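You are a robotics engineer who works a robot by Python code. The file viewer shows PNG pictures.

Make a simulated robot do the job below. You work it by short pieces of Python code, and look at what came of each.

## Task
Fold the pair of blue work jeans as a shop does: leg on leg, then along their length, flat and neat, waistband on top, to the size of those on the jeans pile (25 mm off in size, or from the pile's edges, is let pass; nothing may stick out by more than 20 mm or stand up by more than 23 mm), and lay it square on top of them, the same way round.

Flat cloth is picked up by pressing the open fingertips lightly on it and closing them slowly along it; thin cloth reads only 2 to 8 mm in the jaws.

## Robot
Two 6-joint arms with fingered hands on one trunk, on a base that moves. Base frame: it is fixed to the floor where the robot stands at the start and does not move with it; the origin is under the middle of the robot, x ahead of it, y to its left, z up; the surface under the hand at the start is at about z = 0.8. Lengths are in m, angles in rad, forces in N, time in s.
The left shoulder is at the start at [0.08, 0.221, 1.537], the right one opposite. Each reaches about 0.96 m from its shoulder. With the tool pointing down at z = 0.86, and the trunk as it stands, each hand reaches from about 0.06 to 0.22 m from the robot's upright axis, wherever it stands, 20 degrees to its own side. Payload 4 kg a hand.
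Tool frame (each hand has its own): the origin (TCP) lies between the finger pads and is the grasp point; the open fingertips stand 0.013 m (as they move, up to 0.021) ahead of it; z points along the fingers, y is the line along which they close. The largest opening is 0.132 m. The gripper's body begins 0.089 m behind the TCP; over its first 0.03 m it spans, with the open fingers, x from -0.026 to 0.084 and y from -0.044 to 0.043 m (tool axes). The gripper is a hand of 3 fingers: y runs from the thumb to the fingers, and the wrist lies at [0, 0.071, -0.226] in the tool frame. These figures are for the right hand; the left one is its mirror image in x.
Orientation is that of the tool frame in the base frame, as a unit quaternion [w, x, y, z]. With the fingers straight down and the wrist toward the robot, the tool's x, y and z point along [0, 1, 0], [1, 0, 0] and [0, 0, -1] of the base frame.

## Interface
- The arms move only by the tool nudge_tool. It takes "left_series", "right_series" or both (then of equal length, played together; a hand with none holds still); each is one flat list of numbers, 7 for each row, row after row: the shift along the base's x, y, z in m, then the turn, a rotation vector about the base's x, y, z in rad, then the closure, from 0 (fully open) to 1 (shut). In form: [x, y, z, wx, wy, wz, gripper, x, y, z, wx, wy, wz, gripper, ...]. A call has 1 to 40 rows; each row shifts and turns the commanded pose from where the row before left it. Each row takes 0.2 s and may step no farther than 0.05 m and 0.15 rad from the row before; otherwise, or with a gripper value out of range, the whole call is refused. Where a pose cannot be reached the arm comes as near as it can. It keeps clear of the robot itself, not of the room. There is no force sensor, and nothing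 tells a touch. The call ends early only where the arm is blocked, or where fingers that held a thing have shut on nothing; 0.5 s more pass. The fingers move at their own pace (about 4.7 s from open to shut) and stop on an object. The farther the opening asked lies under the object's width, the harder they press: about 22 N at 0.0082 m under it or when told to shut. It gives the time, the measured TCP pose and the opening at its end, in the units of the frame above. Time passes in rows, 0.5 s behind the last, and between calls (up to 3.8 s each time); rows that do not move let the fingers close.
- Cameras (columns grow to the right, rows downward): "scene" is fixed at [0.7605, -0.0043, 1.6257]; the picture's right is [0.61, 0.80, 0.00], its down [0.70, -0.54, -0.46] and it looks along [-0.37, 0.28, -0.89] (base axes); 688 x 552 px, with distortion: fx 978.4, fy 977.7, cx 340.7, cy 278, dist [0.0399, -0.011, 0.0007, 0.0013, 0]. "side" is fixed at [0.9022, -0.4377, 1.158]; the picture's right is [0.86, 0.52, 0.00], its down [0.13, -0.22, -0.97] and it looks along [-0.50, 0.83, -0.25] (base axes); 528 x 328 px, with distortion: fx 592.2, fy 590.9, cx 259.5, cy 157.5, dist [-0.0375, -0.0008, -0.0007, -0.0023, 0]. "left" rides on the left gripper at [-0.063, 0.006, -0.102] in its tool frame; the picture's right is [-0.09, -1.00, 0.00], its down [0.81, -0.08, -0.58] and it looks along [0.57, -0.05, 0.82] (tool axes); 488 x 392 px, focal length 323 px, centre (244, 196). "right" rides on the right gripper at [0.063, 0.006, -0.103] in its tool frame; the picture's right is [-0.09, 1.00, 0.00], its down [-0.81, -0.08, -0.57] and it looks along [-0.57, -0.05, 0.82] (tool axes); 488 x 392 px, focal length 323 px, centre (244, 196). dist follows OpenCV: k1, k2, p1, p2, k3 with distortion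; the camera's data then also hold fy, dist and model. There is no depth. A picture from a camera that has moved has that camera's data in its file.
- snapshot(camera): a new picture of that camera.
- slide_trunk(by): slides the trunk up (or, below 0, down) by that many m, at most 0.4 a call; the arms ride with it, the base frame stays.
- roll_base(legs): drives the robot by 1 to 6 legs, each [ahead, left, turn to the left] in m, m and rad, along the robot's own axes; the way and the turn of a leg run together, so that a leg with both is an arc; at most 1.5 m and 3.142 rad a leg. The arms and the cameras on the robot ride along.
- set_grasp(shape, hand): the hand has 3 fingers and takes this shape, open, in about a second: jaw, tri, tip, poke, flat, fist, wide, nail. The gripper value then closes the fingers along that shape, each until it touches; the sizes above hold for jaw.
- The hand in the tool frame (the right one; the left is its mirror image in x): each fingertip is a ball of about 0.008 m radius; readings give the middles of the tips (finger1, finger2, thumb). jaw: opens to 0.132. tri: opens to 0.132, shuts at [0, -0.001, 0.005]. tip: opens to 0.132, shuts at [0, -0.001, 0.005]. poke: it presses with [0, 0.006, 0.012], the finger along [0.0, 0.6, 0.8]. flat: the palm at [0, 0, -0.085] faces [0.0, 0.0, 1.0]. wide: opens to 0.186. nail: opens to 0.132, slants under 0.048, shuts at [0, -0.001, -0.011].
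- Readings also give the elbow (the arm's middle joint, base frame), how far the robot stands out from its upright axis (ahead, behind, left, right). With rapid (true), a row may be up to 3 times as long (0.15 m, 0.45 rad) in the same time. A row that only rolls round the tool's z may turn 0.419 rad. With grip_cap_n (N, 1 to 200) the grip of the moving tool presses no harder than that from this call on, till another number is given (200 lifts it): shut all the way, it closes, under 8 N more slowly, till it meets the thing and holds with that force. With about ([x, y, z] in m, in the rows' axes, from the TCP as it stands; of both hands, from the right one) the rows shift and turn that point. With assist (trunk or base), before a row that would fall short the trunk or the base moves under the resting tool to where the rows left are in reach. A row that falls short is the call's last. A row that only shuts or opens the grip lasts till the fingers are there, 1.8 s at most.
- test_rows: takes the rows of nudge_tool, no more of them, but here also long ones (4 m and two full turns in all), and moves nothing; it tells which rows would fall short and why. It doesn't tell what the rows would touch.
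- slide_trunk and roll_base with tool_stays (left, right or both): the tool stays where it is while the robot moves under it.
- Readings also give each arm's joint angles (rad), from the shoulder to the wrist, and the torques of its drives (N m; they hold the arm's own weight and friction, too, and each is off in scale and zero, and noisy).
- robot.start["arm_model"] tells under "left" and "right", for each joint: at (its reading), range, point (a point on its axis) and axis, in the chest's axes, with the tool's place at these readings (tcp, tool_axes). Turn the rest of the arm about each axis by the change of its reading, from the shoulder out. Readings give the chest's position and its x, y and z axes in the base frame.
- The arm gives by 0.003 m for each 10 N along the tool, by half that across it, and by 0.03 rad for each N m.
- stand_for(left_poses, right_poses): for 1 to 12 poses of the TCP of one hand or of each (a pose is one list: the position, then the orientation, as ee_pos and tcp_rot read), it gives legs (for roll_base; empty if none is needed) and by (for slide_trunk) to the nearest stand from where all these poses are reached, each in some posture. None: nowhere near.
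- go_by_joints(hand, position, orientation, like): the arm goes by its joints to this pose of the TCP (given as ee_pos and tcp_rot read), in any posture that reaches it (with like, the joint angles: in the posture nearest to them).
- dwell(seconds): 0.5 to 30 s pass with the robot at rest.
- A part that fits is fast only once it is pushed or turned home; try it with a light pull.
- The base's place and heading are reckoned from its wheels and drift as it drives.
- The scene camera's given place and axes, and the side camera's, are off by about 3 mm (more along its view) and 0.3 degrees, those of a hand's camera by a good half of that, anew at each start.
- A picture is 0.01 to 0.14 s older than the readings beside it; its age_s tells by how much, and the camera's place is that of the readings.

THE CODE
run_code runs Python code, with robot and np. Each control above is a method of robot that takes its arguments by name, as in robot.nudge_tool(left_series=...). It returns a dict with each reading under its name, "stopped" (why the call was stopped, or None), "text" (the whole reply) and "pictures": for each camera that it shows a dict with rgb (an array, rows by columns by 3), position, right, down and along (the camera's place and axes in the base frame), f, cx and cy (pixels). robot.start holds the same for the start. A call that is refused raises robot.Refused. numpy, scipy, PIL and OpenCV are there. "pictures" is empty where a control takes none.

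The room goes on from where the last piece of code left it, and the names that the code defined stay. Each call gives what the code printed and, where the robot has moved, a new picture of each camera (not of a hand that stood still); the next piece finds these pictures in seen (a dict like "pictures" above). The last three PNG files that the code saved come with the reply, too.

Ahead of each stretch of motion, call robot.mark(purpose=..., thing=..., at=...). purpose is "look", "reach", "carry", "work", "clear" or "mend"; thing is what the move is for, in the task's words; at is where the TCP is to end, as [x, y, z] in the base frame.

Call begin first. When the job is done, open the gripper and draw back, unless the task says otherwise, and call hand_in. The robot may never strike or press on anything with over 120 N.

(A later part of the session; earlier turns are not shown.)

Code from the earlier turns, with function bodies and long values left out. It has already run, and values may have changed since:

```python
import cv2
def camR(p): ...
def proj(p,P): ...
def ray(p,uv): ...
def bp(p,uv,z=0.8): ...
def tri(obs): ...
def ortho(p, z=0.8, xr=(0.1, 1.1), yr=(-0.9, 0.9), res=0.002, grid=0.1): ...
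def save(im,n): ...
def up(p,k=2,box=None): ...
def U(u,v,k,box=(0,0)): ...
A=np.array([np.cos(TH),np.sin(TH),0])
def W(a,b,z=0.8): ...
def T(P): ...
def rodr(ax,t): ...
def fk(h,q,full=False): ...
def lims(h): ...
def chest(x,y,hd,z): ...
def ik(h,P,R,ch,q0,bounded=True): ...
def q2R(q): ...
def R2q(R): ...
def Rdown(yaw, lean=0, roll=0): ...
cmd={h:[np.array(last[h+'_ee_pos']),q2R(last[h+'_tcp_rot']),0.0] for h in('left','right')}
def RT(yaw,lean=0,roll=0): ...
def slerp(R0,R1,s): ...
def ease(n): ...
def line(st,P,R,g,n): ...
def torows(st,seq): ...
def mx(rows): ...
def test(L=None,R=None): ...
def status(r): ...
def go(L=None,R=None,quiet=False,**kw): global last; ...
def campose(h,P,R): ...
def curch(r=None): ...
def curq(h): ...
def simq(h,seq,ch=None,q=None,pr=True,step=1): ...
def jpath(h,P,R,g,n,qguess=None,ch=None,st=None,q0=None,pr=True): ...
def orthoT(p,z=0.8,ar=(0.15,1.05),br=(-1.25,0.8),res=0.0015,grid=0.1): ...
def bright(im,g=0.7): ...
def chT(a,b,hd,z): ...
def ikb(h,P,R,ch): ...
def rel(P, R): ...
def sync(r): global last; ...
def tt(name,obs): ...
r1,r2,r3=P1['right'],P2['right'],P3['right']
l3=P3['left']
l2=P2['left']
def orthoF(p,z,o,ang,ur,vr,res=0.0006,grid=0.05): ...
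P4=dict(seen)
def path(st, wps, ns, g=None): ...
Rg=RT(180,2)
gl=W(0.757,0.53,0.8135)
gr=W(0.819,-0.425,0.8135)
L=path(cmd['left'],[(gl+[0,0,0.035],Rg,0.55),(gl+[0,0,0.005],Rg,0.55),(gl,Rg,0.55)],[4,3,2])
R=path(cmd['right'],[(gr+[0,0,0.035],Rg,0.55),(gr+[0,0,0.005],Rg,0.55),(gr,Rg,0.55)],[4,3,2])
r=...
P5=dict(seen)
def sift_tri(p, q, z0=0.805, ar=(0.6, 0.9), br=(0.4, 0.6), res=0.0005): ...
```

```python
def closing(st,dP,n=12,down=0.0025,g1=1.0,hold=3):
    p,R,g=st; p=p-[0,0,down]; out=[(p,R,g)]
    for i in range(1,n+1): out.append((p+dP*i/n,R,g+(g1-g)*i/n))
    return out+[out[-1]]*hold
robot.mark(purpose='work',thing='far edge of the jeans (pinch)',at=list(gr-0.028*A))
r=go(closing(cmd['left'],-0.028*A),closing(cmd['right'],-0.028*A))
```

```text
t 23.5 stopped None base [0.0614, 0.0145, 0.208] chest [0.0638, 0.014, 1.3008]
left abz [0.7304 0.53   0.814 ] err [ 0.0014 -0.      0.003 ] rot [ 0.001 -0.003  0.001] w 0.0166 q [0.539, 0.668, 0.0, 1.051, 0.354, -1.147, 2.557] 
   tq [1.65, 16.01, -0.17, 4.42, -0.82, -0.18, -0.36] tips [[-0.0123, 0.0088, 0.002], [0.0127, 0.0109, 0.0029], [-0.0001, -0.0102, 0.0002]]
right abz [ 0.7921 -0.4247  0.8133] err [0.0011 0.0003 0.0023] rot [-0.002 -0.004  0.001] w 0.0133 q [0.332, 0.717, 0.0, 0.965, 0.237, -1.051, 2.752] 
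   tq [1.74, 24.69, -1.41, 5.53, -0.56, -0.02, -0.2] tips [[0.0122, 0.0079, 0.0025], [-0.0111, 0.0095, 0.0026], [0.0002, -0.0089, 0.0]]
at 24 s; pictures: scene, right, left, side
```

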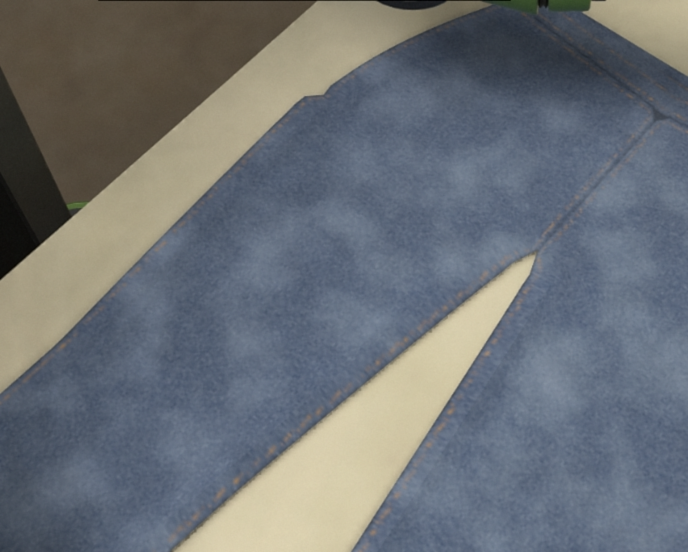

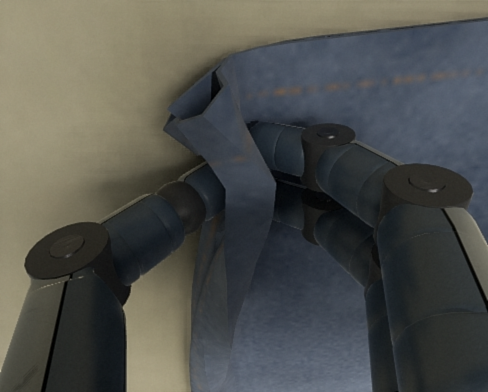

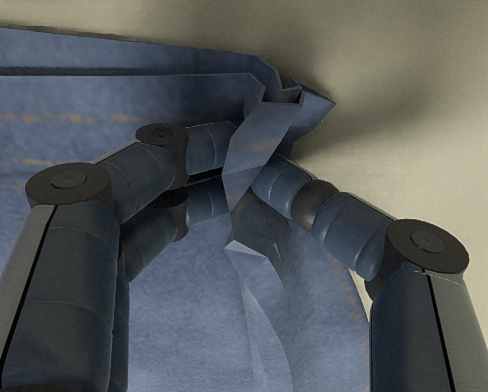

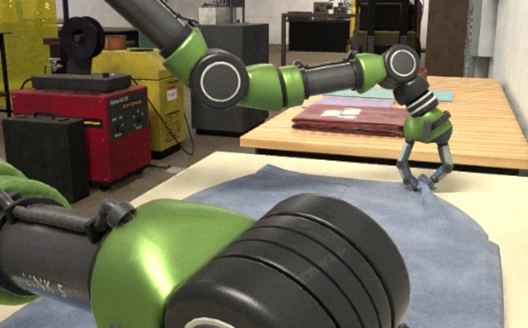

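```python
P6=dict(seen)
for nm,p in (('before',P5['scene']),('after',P6['scene'])): pass
save(np.vstack([orthoT(P5['scene'],0.803,(0.2,0.8),(-0.25,0.7),0.001,0.05),orthoT(P6['scene'],0.803,(0.2,0.8),(-0.25,0.7),0.001,0.05)]),'a.png')
print(T(bp(P5['scene'],[(527,247),(647,109),(294,94)],0.803))); print(T(bp(P6['scene'],[(535,253),(658,117),(304,97)],0.803)))
save(up(P6['side'],3),'b.png')
```

```text
[[0.5774 0.3042 0.803 ]
 [0.576  0.5191 0.803 ]
 [0.2834 0.2969 0.803 ]]
[[0.5871 0.3037 0.803 ]
 [0.5902 0.5176 0.803 ]
 [0.294  0.3007 0.803 ]]
at 24 s; pictures: a.png, b.png
```

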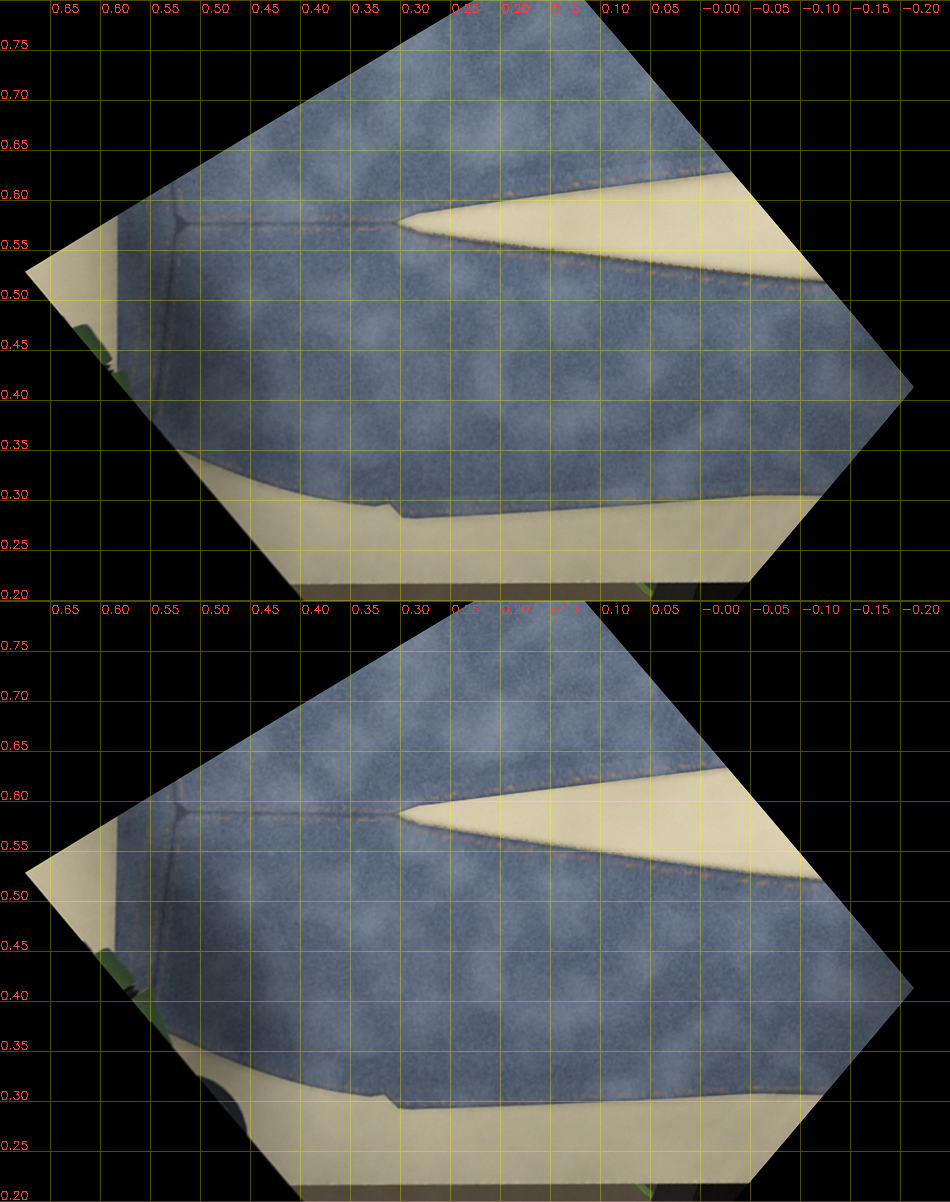

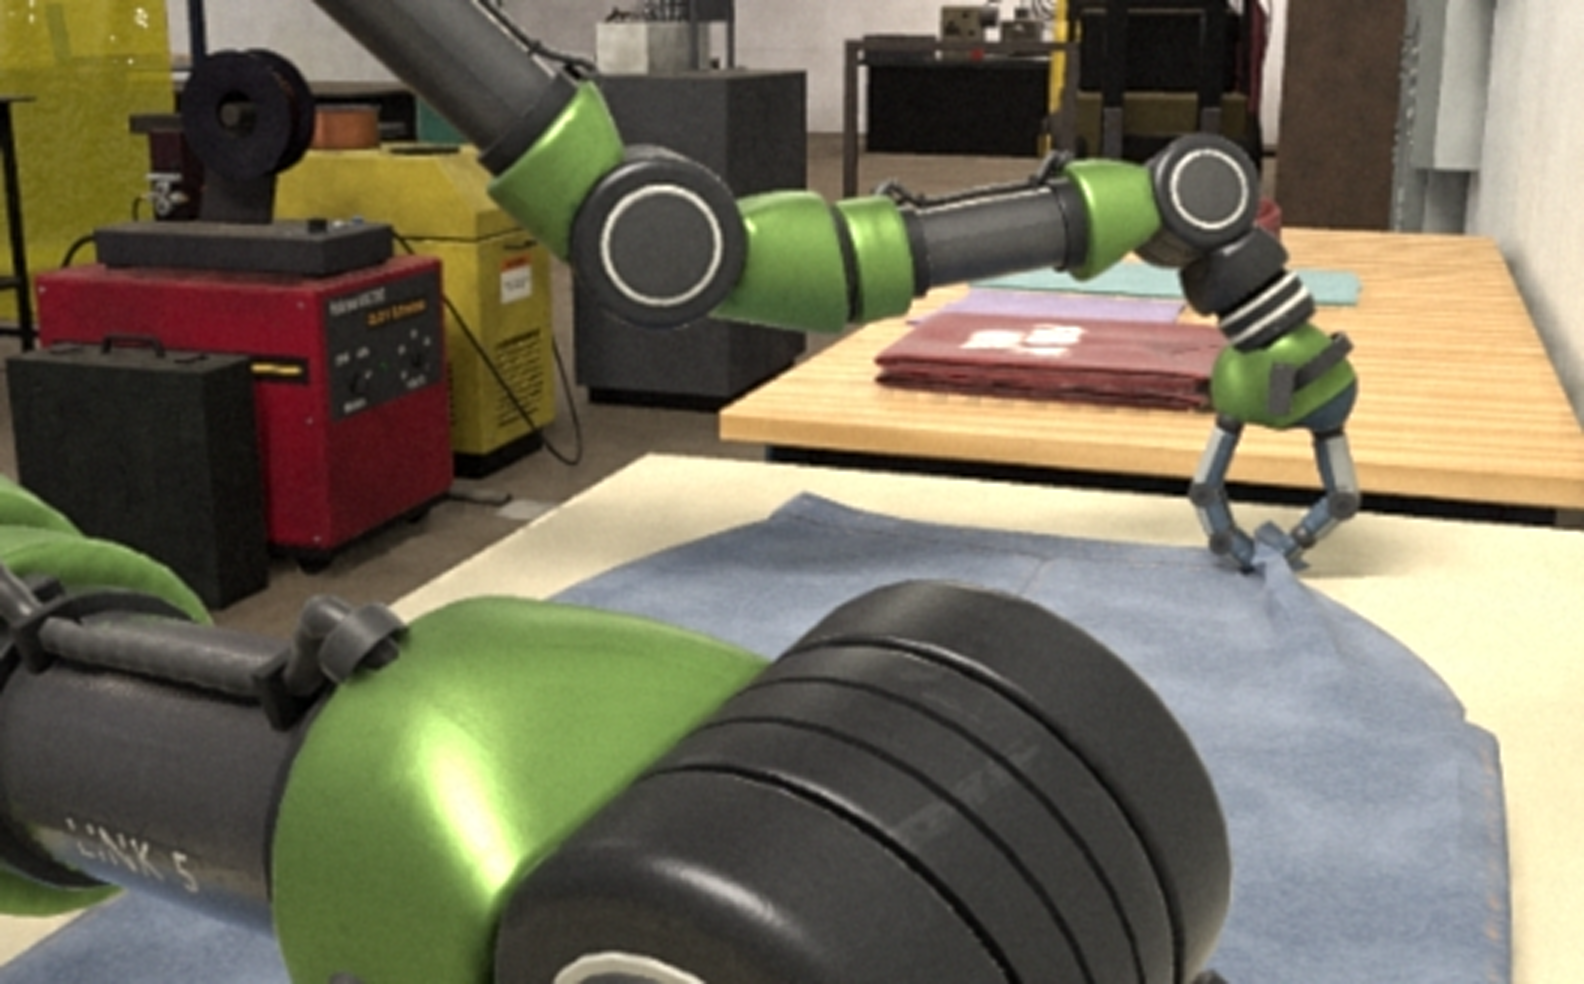

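```python
l0=T(cmd['left'][0]); r0=T(cmd['right'][0]); D0=np.linalg.norm(l0-r0)
def fold1(th):
    s=np.sin(th); c=np.cos(th)
    pl=np.array([0.589+(l0[0]-0.589)*c,l0[1],l0[2]+0.130*s+0.018*th/np.pi])
    ar=0.582+(r0[0]-0.582)*c-0.045*s*s
    pr=np.array([ar,0,r0[2]+0.158*s**0.9+0.018*th/np.pi])
    pr[1]=pl[1]-np.sqrt((D0+0.002*min(1,th))**2-(pr[0]-pl[0])**2-(pr[2]-pl[2])**2)
    Rr=RT(180,2-22*th/np.pi)
    return (W(*pl),Rr,1.0),(W(*pr),Rr,1.0)
ths=np.radians(100)*ease(14)
L=[fold1(t)[0] for t in ths]; R=[fold1(t)[1] for t in ths]
print(T(np.array([x[0] for x in R]))[::2]); simq('right',R,step=4); simq('left',L,step=6)
r=robot.test_rows(left_series=torows(cmd['left'],L),right_series=torows(cmd['right'],R)); print(r['text'],mx(torows(cmd['right'],R)))
if 'fall short' not in r['text']:
    robot.mark(purpose='work',thing='jeans: fold leg on leg',at=list(R[-1][0]))
    r=go(L,R)
```

```text
[[ 0.7902 -0.4252  0.8264]
 [ 0.7792 -0.4258  0.8626]
 [ 0.7466 -0.4271  0.9034]
 [ 0.6899 -0.4284  0.9403]
 [ 0.6216 -0.4284  0.9654]
 [ 0.56   -0.4276  0.9766]
 [ 0.5163 -0.4268  0.9779]]
0 [ 0.33  0.72  0.99  0.23 -1.08  2.77] 0.0000
4 [ 0.37  0.6   1.42  0.25 -1.34  2.8 ] 0.0000
8 [ 0.49  0.38  1.99  0.35 -1.62  2.81] 0.0000
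12 [ 0.65  0.18  2.32  0.49 -1.73  2.77] 0.0000
13 [ 0.68  0.15  2.36  0.51 -1.74  2.76] 0.0000
0 [ 0.54  0.68  1.06  0.35 -1.16  2.56] 0.0000
6 [ 0.61  0.56  1.52  0.41 -1.42  2.62] 0.0000
12 [ 0.76  0.37  1.93  0.55 -1.59  2.6 ] 0.0000
13 [ 0.78  0.34  1.96  0.57 -1.59  2.59] 0.0000
every row is in reach
left fingertips at the last pose, as now bent (base frame): [[0.427, 0.649, 0.945], [0.431, 0.625, 0.944], [0.448, 0.641, 0.95]]
right fingertips at the last pose, as now bent (base frame): [[0.577, -0.323, 0.972], [0.571, -0.3, 0.972], [0.59, -0.308, 0.979]] (np.float64(0.0368), np.float64(0.019))
t 26.8 stopped None base [0.0613, 0.0145, 0.208] chest [0.0623, 0.0142, 1.3008]
left abz [0.564  0.5289 0.9478] err [-0.0007 -0.0011 -0.0012] rot [-0.003  0.007 -0.   ] w 0.0119 q [0.784, 0.332, 0.0, 1.97, 0.569, -1.595, 2.59] 
   tq [1.02, 14.76, -0.04, 5.79, -0.18, 0.93, -0.47] tips [[-0.0115, 0.0097, 0.0027], [0.0122, 0.0113, 0.0038], [-0.0004, -0.0095, 0.0018]]
right abz [ 0.5013 -0.4255  0.9767] err [-0.0008  0.001  -0.0001] rot [ 0.001 -0.004  0.   ] w 0.0104 q [0.688, 0.134, 0.0, 2.37, 0.52, -1.728, 2.747] 
   tq [1.22, 15.59, -1.14, 5.86, -0.58, 1.0, -0.23] tips [[0.0122, 0.0079, 0.0025], [-0.0111, 0.0095, 0.0026], [-0.0004, -0.0079, 0.0015]]
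at 27 s; pictures: scene, right, left, side
```

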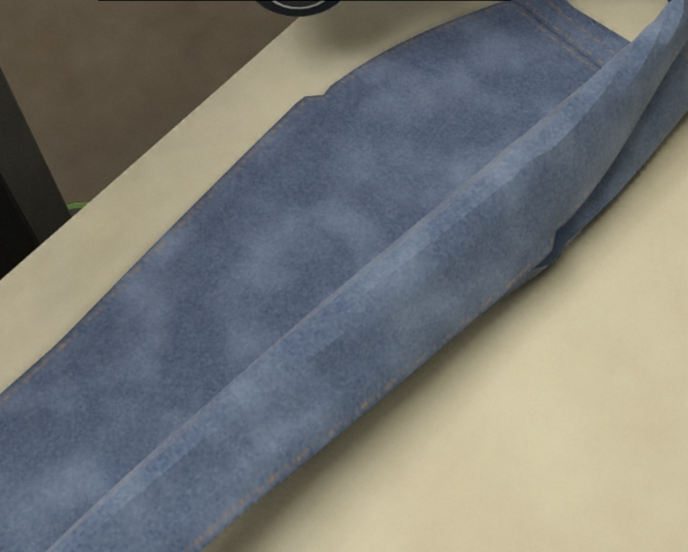

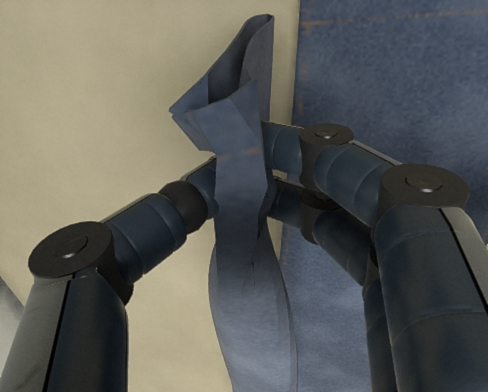

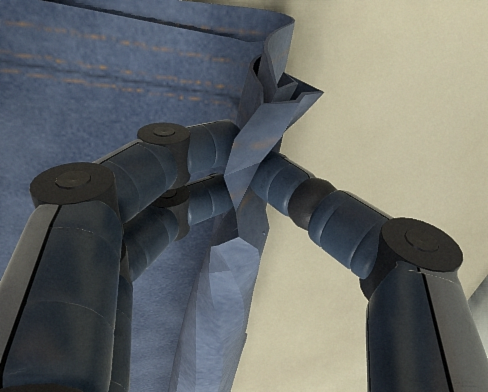

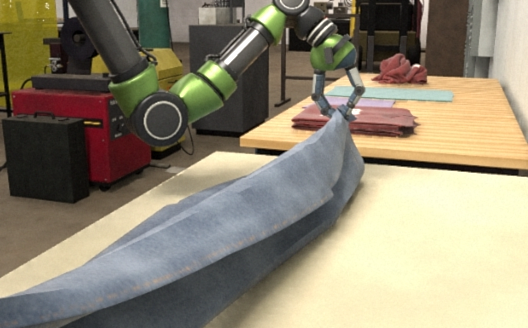

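```python
P7=dict(seen)
print(T(bp(P7['right'],[(299,5),(283,230)],0.803)), T(bp(P7['left'],[(0,0),(262,18)],0.805)))
def fixD(pl,pr,D): pr=np.array(pr,float); pr[1]=pl[1]-np.sqrt(D**2-(pr[0]-pl[0])**2-(pr[2]-pl[2])**2); return pr
wl=[(0.535,0.53,0.935),(0.495,0.53,0.905),(0.465,0.53,0.865),(0.449,0.53,0.832)]
wr=[(0.478,0,0.945),(0.435,0,0.905),(0.392,0,0.865),(0.366,0,0.832)]
ln=[-13,-16,-18,-20]
WL=[(W(*p),RT(180,l),1.0) for p,l in zip(wl,ln)]; WR=[(W(*fixD(p,q,D0+0.002)),RT(180,l),1.0) for p,q,l in zip(wl,wr,ln)]
L=path(cmd['left'],WL,[3,3,3,3]); R=path(cmd['right'],WR,[3,3,3,3])
qs,e=simq('right',R,step=4); ch=curch()
print([T(ch[0]+ch[1]@fk('right',q,True)[2][2]).round(3) for q in qs[[0,-1]]],T(R[-1][0]))
r=robot.test_rows(left_series=torows(cmd['left'],L),right_series=torows(cmd['right'],R)); print(r['text'],mx(torows(cmd['right'],R)))
if 'fall short' not in r['text']:
    robot.mark(purpose='work',thing='jeans: fold leg on leg',at=list(R[-1][0]))
    r=go(L,R)
```

```text
[[ 0.4884 -0.4635  0.803 ]
 [ 0.5049 -0.2468  0.803 ]] [[0.4389 0.5643 0.805 ]
 [0.5971 0.5665 0.805 ]]
0 [ 0.69  0.11  2.37  0.53 -1.7   2.73] 0.0000
4 [ 0.83 -0.11  2.41  0.65 -1.54  2.55] 0.0000
8 [ 1.05 -0.33  2.39  0.83 -1.45  2.26] 0.0000
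11 [ 1.18 -0.41  2.33  0.94 -1.43  2.07] 0.0000
[array([ 0.198, -0.272,  0.932]), array([ 0.095, -0.116,  0.942])] [ 0.366  -0.4254  0.832 ]
every row is in reach
left fingertips at the last pose, as now bent (base frame): [[0.315, 0.624, 0.825], [0.32, 0.601, 0.824], [0.335, 0.616, 0.833]]
right fingertips at the last pose, as now bent (base frame): [[0.445, -0.351, 0.827], [0.438, -0.328, 0.826], [0.456, -0.336, 0.834]] (np.float64(0.0205), np.float64(0.017))
t 31.1 stopped None base [0.0613, 0.0145, 0.208] chest [0.0613, 0.0142, 1.3008]
left abz [0.4484 0.5306 0.8313] err [-0.0006  0.0006 -0.0007] rot [0.    0.006 0.009] w 0.0119 q [1.089, -0.052, 0.0, 2.018, 0.885, -1.384, 2.164] 
   tq [0.34, 7.08, -0.01, 6.62, 0.24, 0.69, -0.31] tips [[-0.0115, 0.0097, 0.0027], [0.0122, 0.0113, 0.0038], [-0.0004, -0.0095, 0.0018]]
right abz [ 0.3662 -0.4249  0.8326] err [0.0002 0.0005 0.0006] rot [-0.001 -0.     0.001] w 0.0104 q [1.192, -0.412, 0.0, 2.323, 0.949, -1.438, 2.054] 
   tq [0.95, 2.77, -1.09, 8.17, 0.03, 0.9, -0.21] tips [[0.0122, 0.0079, 0.0025], [-0.0123, 0.0078, 0.0031], [-0.0004, -0.0079, 0.0015]]
at 31 s; pictures: scene, right, left, side
```

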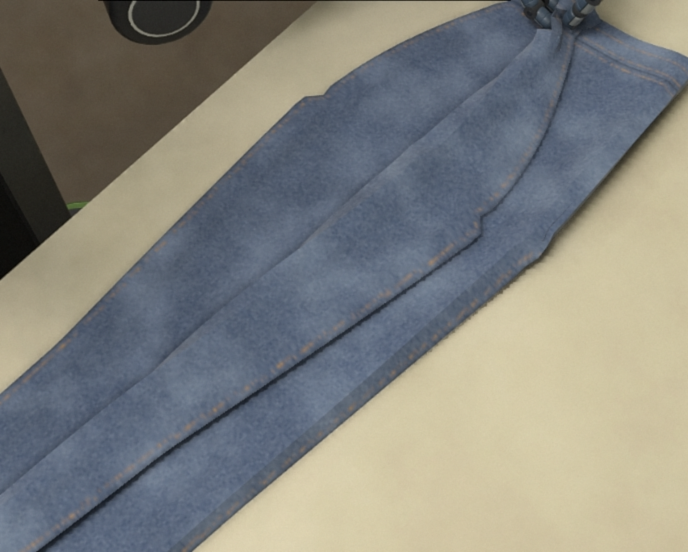

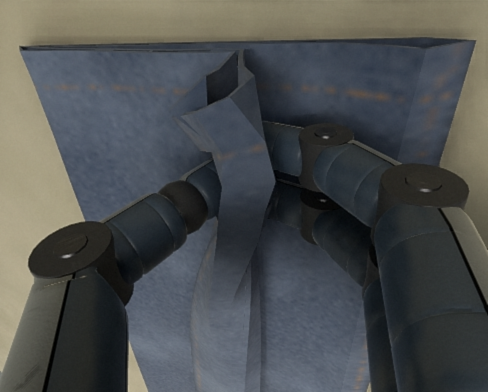

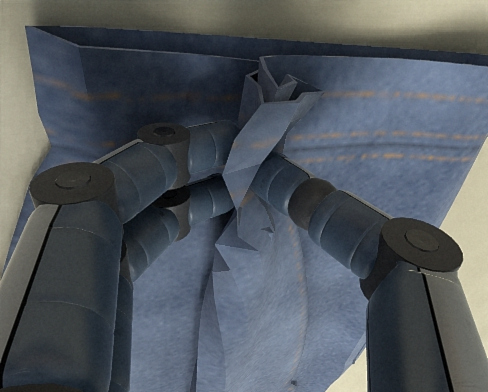

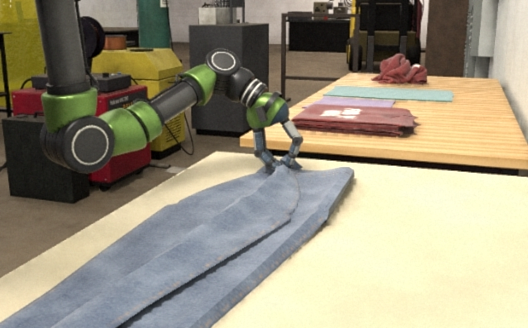

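```python
P8=dict(seen)
save(orthoT(P8['scene'],0.81,(0.2,0.7),(-0.25,0.7),0.0008,0.05),'a.png')
save(np.hstack([orthoT(P8['left'],0.808,(0.25,0.65),(0.3,0.65),0.0006,0.05),orthoT(P8['right'],0.808,(0.25,0.65),(-0.55,-0.2),0.0006,0.05)]),'b.png')
save(up(P8['side'],3,(0,100,400,328)),'c.png')
```

```text
at 31 s; pictures: a.png, b.png, c.png
```

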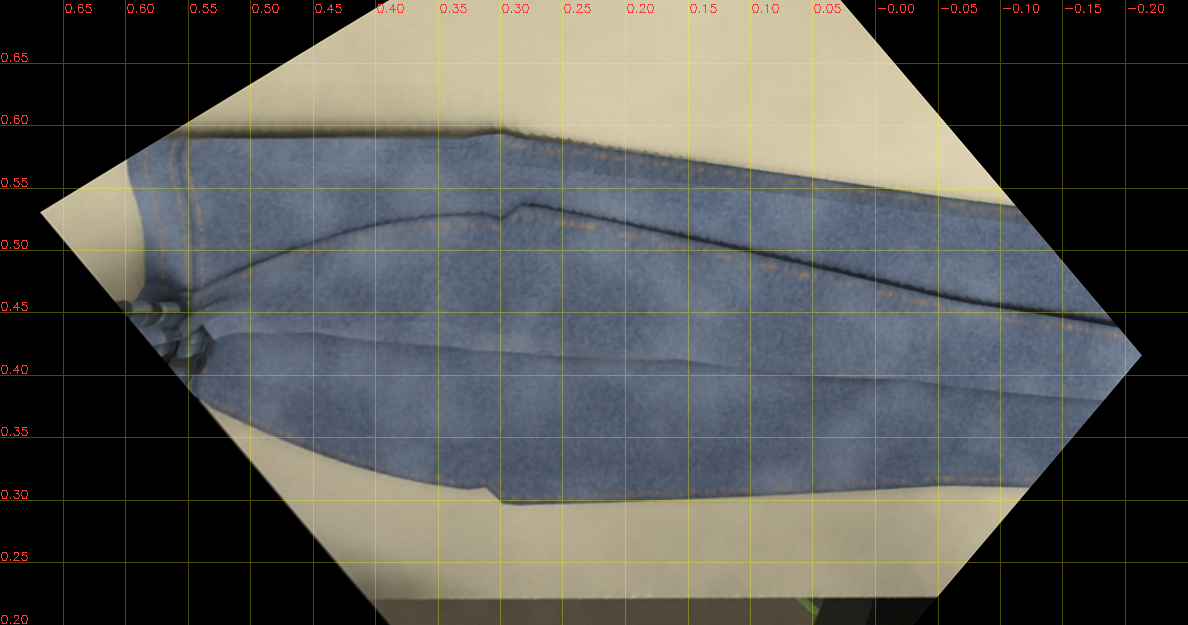

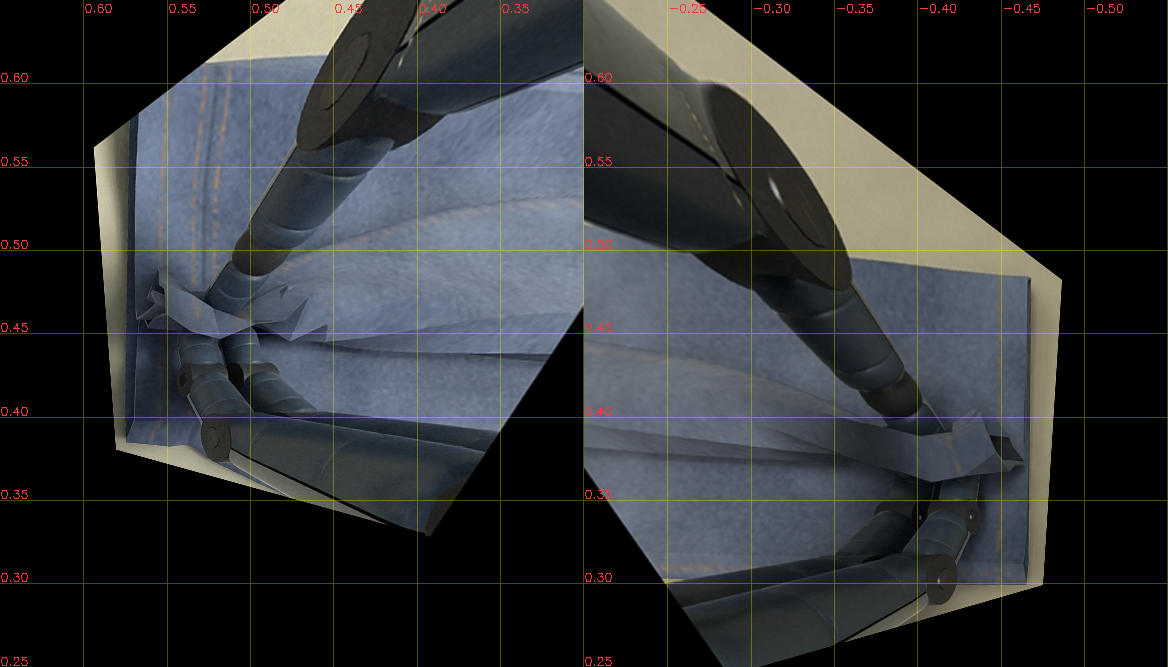

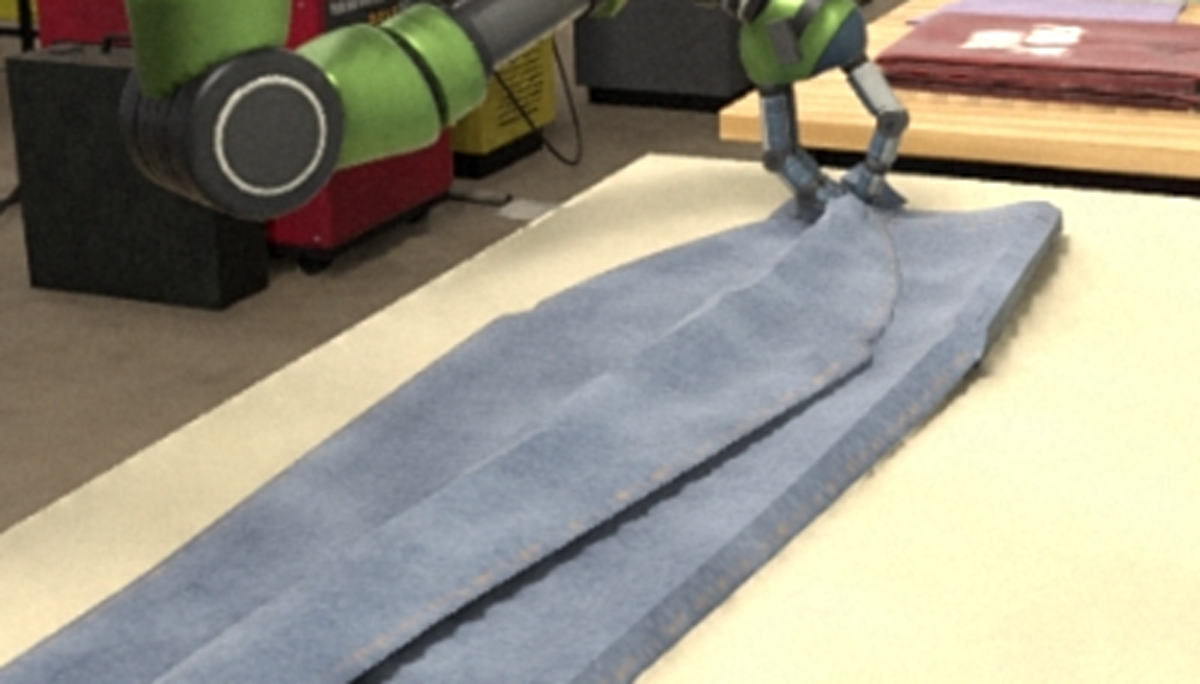

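```python
def wid(g): return 0.1318*(1-g)
def thumb_off(g): return np.array([0,-(wid(g)/2+0.009),0.004])
def fing_off(g): return np.array([0,(wid(g)/2+0.008),0.005])
def by_thumb(Pt,R,g): return (Pt-R@thumb_off(g),R,g)
def brush(h,a0,b,zt):
    wp=[by_thumb(W(a0-0.002,b,0.831),RT(180,-12),0.80),by_thumb(W(a0-0.010,b,zt+0.001),RT(180,-3),0.60),by_thumb(W(a0-0.035,b,zt),RT(180,3),0.5),
        by_thumb(W(a0-0.075,b,zt+0.002),RT(180,3),0.5),by_thumb(W(a0-0.085,b,zt+0.03),RT(180,0),0.5)]
    return wp
wl=brush('left',0.457,0.53,0.826)+[(W(0.39,0.48,0.93),RT(180,-3),0.5)]
wr=brush('right',0.375,-0.425,0.824)+[(W(0.32,-0.40,0.93),RT(180,-8),0.5)]
L=path(cmd['left'],wl,[5,5,3,3,2,3]); R=path(cmd['right'],wr,[5,5,3,3,2,3])
simq('right',R,step=3); simq('left',L,step=5)
r=robot.test_rows(left_series=torows(cmd['left'],L),right_series=torows(cmd['right'],R)); print(r['text'],mx(torows(cmd['right'],R)))
```

```text
0 [ 1.16 -0.4   2.33  0.91 -1.44  2.09] 0.0000
3 [ 1.13 -0.38  2.35  0.82 -1.49  2.15] 0.0000
6 [ 1.1  -0.37  2.36  0.73 -1.54  2.19] 0.0000
9 [ 1.07 -0.35  2.37  0.64 -1.6   2.23] 0.0000
12 [ 1.1  -0.35  2.41  0.57 -1.71  2.22] 0.0000
15 [ 1.27 -0.39  2.44  0.63 -1.79  2.09] 0.0000
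18 [ 1.37 -0.36  2.55  0.77 -1.89  2.13] 0.0000
20 [ 1.17 -0.23  2.57  0.83 -1.88  2.43] 0.0211
0 [ 1.07 -0.04  2.02  0.86 -1.41  2.19] 0.0000
5 [ 1.05 -0.01  2.03  0.73 -1.51  2.25] 0.0000
10 [ 1.02  0.02  2.05  0.59 -1.63  2.29] 0.0000
15 [ 1.14 -0.03  2.13  0.59 -1.76  2.22] 0.0000
20 [ 1.    0.03  2.36  0.64 -1.86  2.51] 0.0000
right hand would fall short: row 20, 21 (row 20: joint 3 at its end (1 is at the shoulder); short by 0.022 m and 0.035 rad; the last pose is in reach with the trunk moved by 0.05 m; with assist the robot looks for a place from which the rows are in reach)
left fingertips at the last pose, as now bent (base frame): [[0.267, 0.562, 0.926], [0.271, 0.539, 0.925], [0.288, 0.555, 0.928]]
right fingertips at the last pose, as now bent (base frame): [[0.393, -0.336, 0.926], [0.388, -0.313, 0.926], [0.406, -0.321, 0.93]] (np.float64(0.0485), np.float64(0.047))
at 31 s; pictures: scene, side
```

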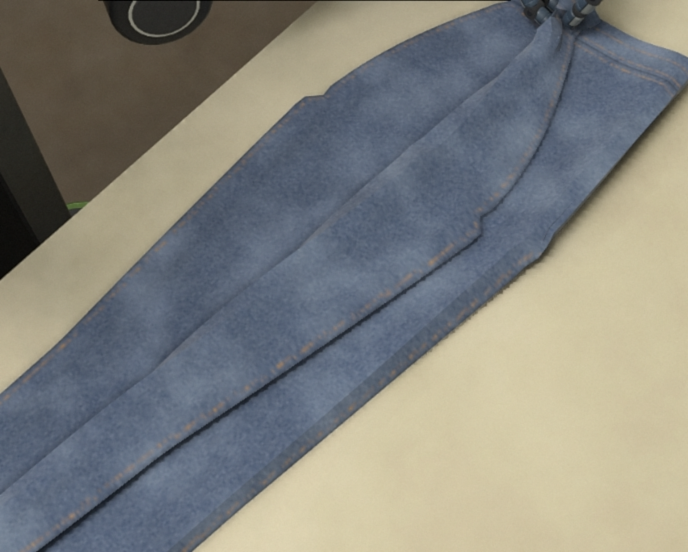

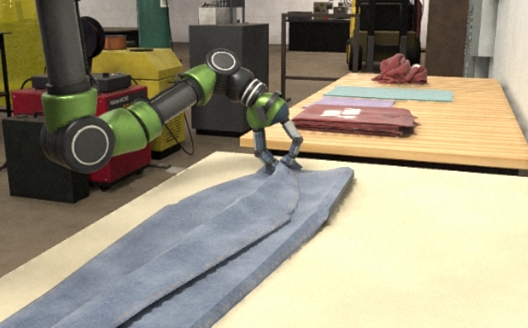

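```python
wl=brush('left',0.457,0.53,0.826)+[(W(0.37,0.52,0.90),RT(180,-2),0.5)]
wr=brush('right',0.375,-0.425,0.824); wr[-1]=by_thumb(W(0.295,-0.425,0.848),RT(180,2),0.5); wr+=[(W(0.31,-0.435,0.89),RT(180,0),0.5)]
L=path(cmd['left'],wl,[5,5,3,3,2,3]); R=path(cmd['right'],wr,[5,5,3,3,2,3])
def ok(L=None,R=None):
    kw={}
    if L: kw['left_series']=torows(cmd['left'],L); print('L',len(L),mx(kw['left_series']))
    if R: kw['right_series']=torows(cmd['right'],R); print('R',len(R),mx(kw['right_series']))
    r=robot.test_rows(**kw); print(r['text'].split('\n')[0]); 
    if 'fall short' in r['text']: print(r['text'])
    return 'fall short' not in r['text']
if ok(L,R):
    robot.mark(purpose='clear',thing='jeans: let go and turn the held edge out',at=list(R[-1][0]))
    r=go(L,R)
```

```text
L 21 (np.float64(0.0256), np.float64(0.035))
R 21 (np.float64(0.032), np.float64(0.035))
every row is in reach
t 36.1 stopped None base [0.0613, 0.0145, 0.208] chest [0.0615, 0.0139, 1.3008]
left abz [0.3695 0.5204 0.9001] err [-0.0005  0.0004  0.0001] rot [-0.     0.005  0.005] w 0.0662 q [1.114, 0.037, 0.0, 2.253, 0.665, -1.84, 2.368] 
   tq [0.08, 6.95, -0.17, 5.37, 0.33, 0.36, -0.2] tips [[-0.0126, 0.0408, 0.0047], [0.0115, 0.041, 0.0053], [0.0006, -0.0439, 0.0043]]
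right abz [ 0.3095 -0.4345  0.89  ] err [-0.0005  0.0005  0.    ] rot [0.001 0.002 0.001] w 0.0662 q [1.141, -0.243, 0.0, 2.501, 0.656, -1.859, 2.321] 
   tq [0.38, 5.55, -0.19, 6.8, 0.23, 0.34, -0.1] tips [[0.012, 0.0409, 0.0048], [-0.0119, 0.0411, 0.0054], [0.0004, -0.0423, 0.0043]]
at 36 s; pictures: scene, right, left, side
```

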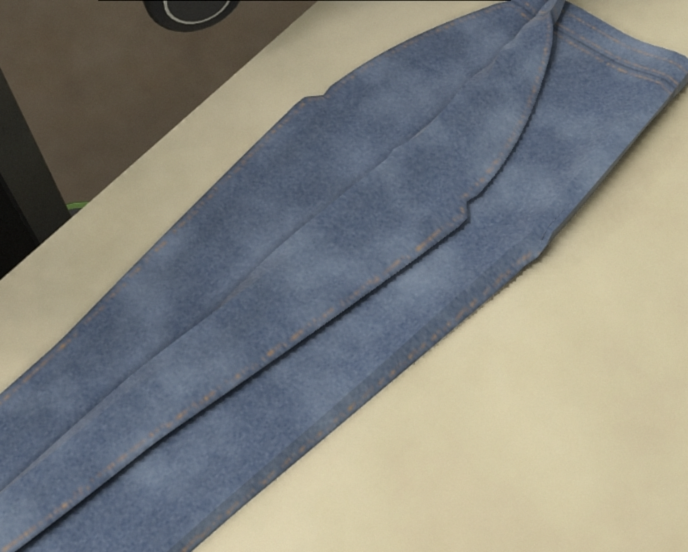

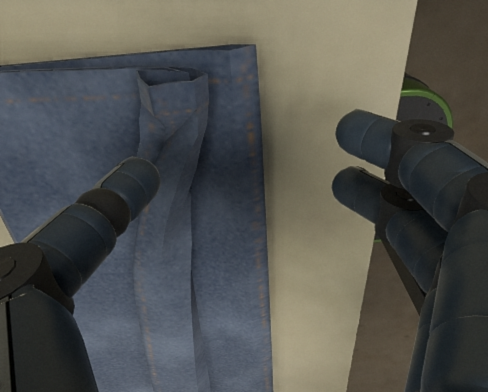

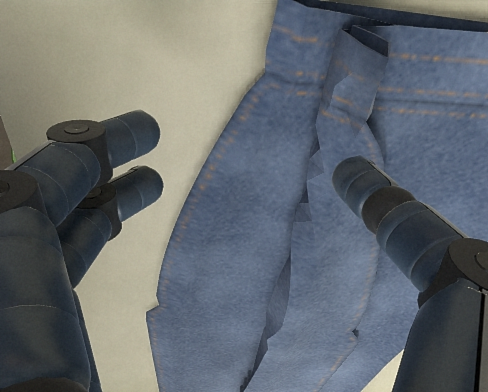

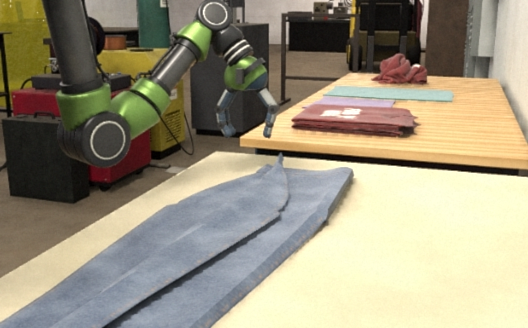

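```python
P9=dict(seen)
save(orthoT(P9['scene'],0.812,(0.2,0.7),(-0.25,0.7),0.0008,0.05),'a.png')
save(np.hstack([orthoT(P9['left'],0.812,(0.22,0.62),(0.15,0.62),0.0007,0.05),orthoT(P9['right'],0.812,(0.22,0.62),(-0.53,-0.1),0.0007,0.05)]),'b.png')
save(np.vstack([up(P9['side'],3,(0,130,400,328)),np.hstack([up(P9['right'],3,(90,40,290,240)),up(P9['left'],3,(240,0,440,200))])]),'c.png')
```

```text
at 36 s; pictures: a.png, b.png, c.png
```

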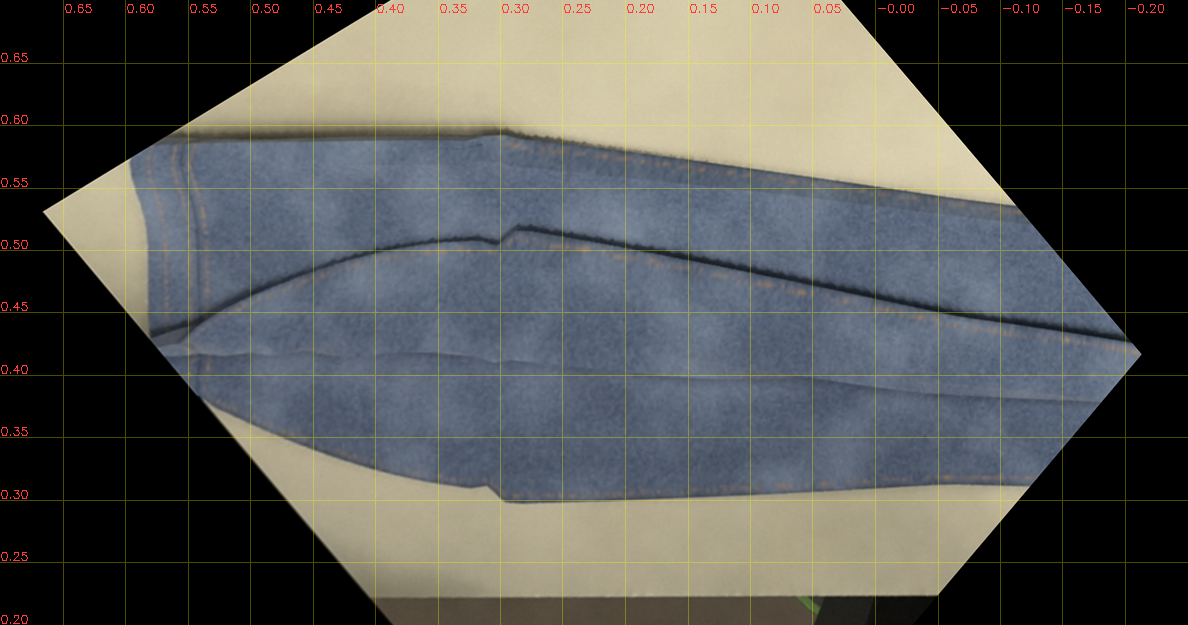

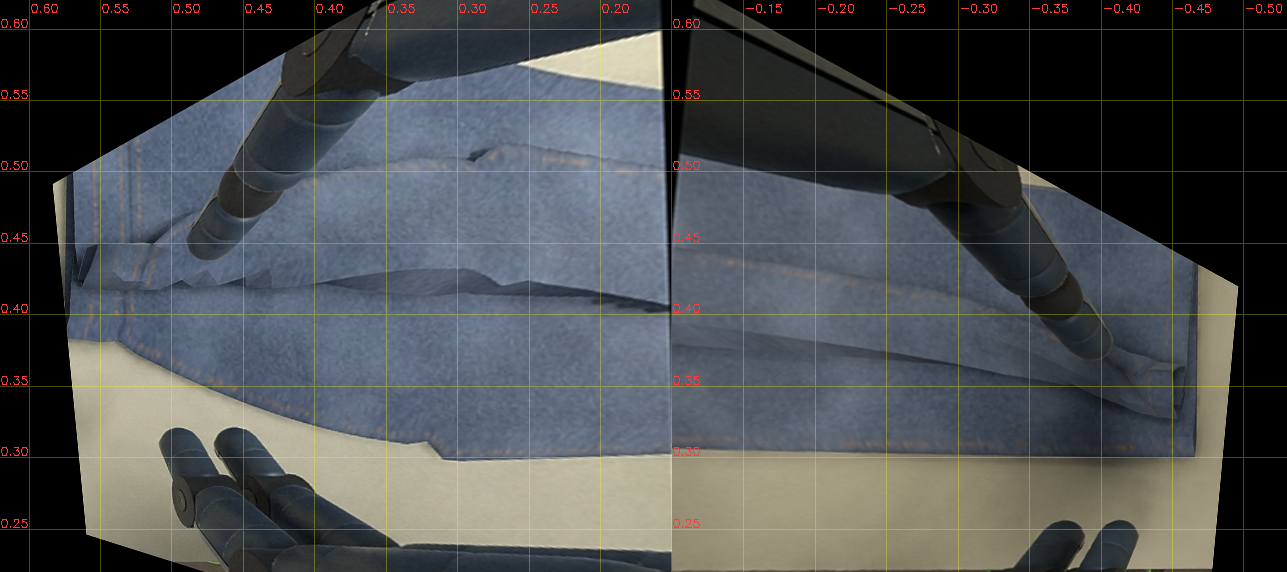

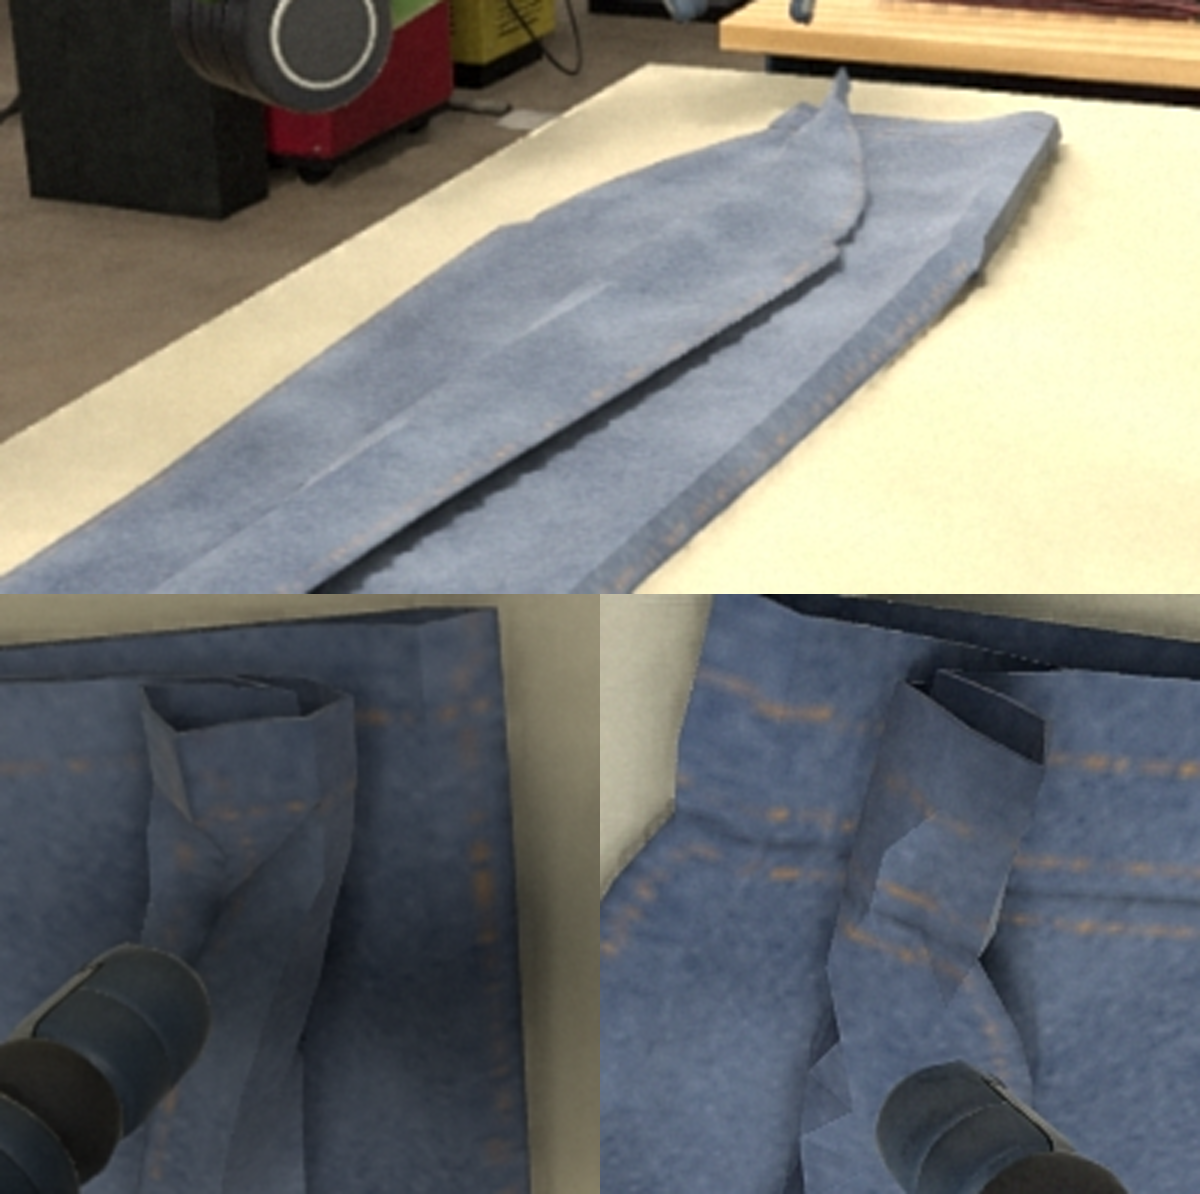

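```python
save(np.hstack([up(P9['scene'],6,(420,170,570,290)),up(P9['side'],6,(230,170,380,290))]),'a.png')
save(up(P9['left'],6,(290,290,420,392)),'b.png')
```

```text
at 36 s; pictures: a.png, b.png
```

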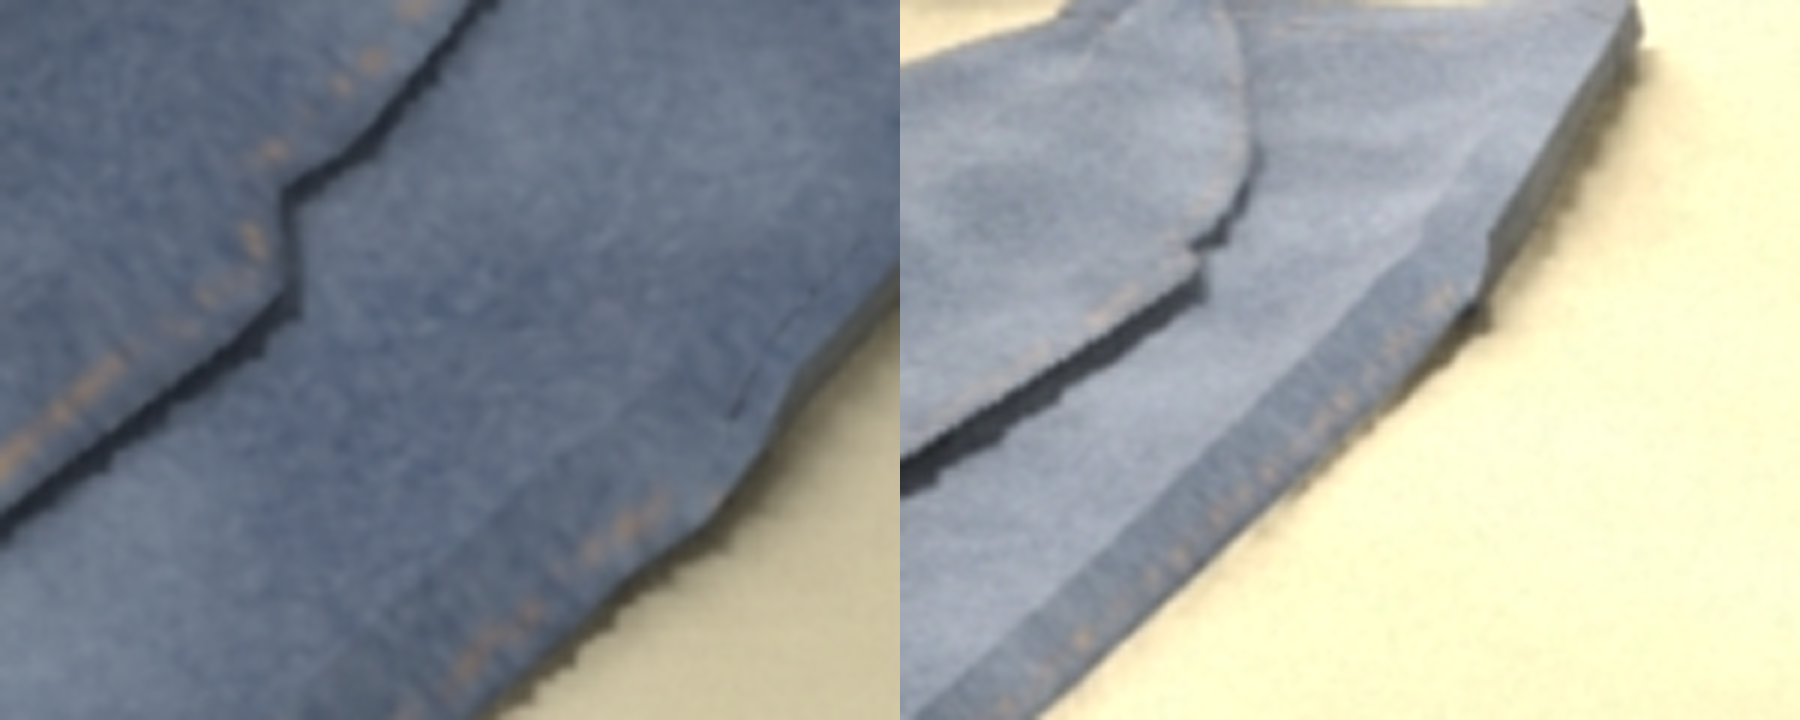

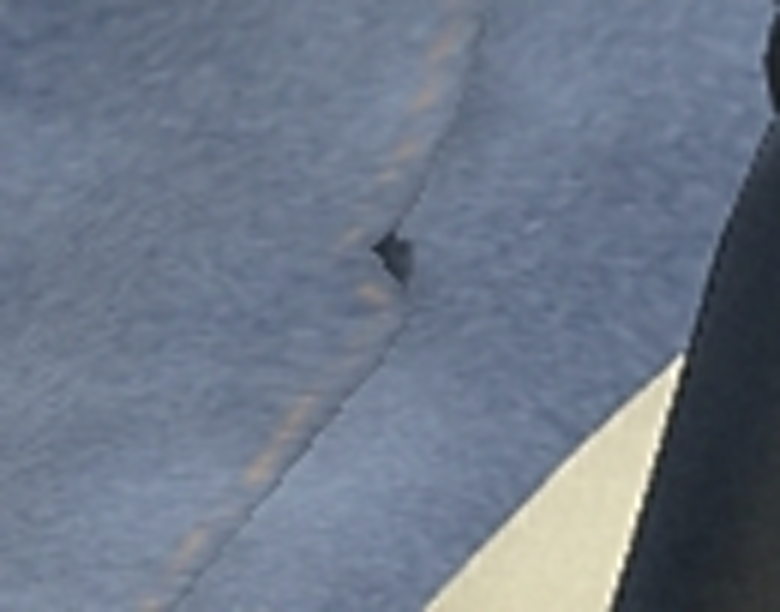

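```python
tt('flap notch',[(P9['scene'],U(282,285,6,(420,170))),(P9['side'],U(1197-900,272,6,(230,170))),(P9['left'],U(409,312,6,(290,290)))])
tt('flap notch sc+side',[(P9['scene'],U(282,285,6,(420,170))),(P9['side'],U(1197-900,272,6,(230,170)))])
tt('flap notch in',[(P9['scene'],U(282,190,6,(420,170))),(P9['side'],U(1188-900,248,6,(230,170))),(P9['left'],U(372,247,6,(290,290)))])
tt('low notch',[(P9['scene'],(304,97)),(P9['side'],U(503,228,3,(0,130))),(P9['left'],(146,311))])
tt('crotch',[(P9['scene'],U(703,525,6,(420,170))),(P9['side'],U(1478-900,297,6,(230,170)))])
print(T(bp(P9['side'],[U(1205-900,298,6,(230,170))],0.809)))
```

```text
flap notch [0.516  0.2819 0.8162] [[-3.1, 2.6], [-0.2, -2.4], [1.5, -3.0]]
flap notch sc+side [0.5141 0.2903 0.8087] [[-0.3, -0.1], [0.2, 0.0]]
flap notch in [0.506  0.2981 0.8153] [[-1.4, 2.3], [-1.5, -1.6], [2.7, -2.2]]
low notch [0.2958 0.299  0.8015] [[0.3, 2.8], [-0.7, -1.9], [-0.0, -1.9]]
crotch [0.5925 0.2986 0.8077] [[0.7, 0.4], [-0.5, -0.0]]
[[0.5222 0.2702 0.809 ]]
at 36 s; pictures: none, as the robot has not moved
```

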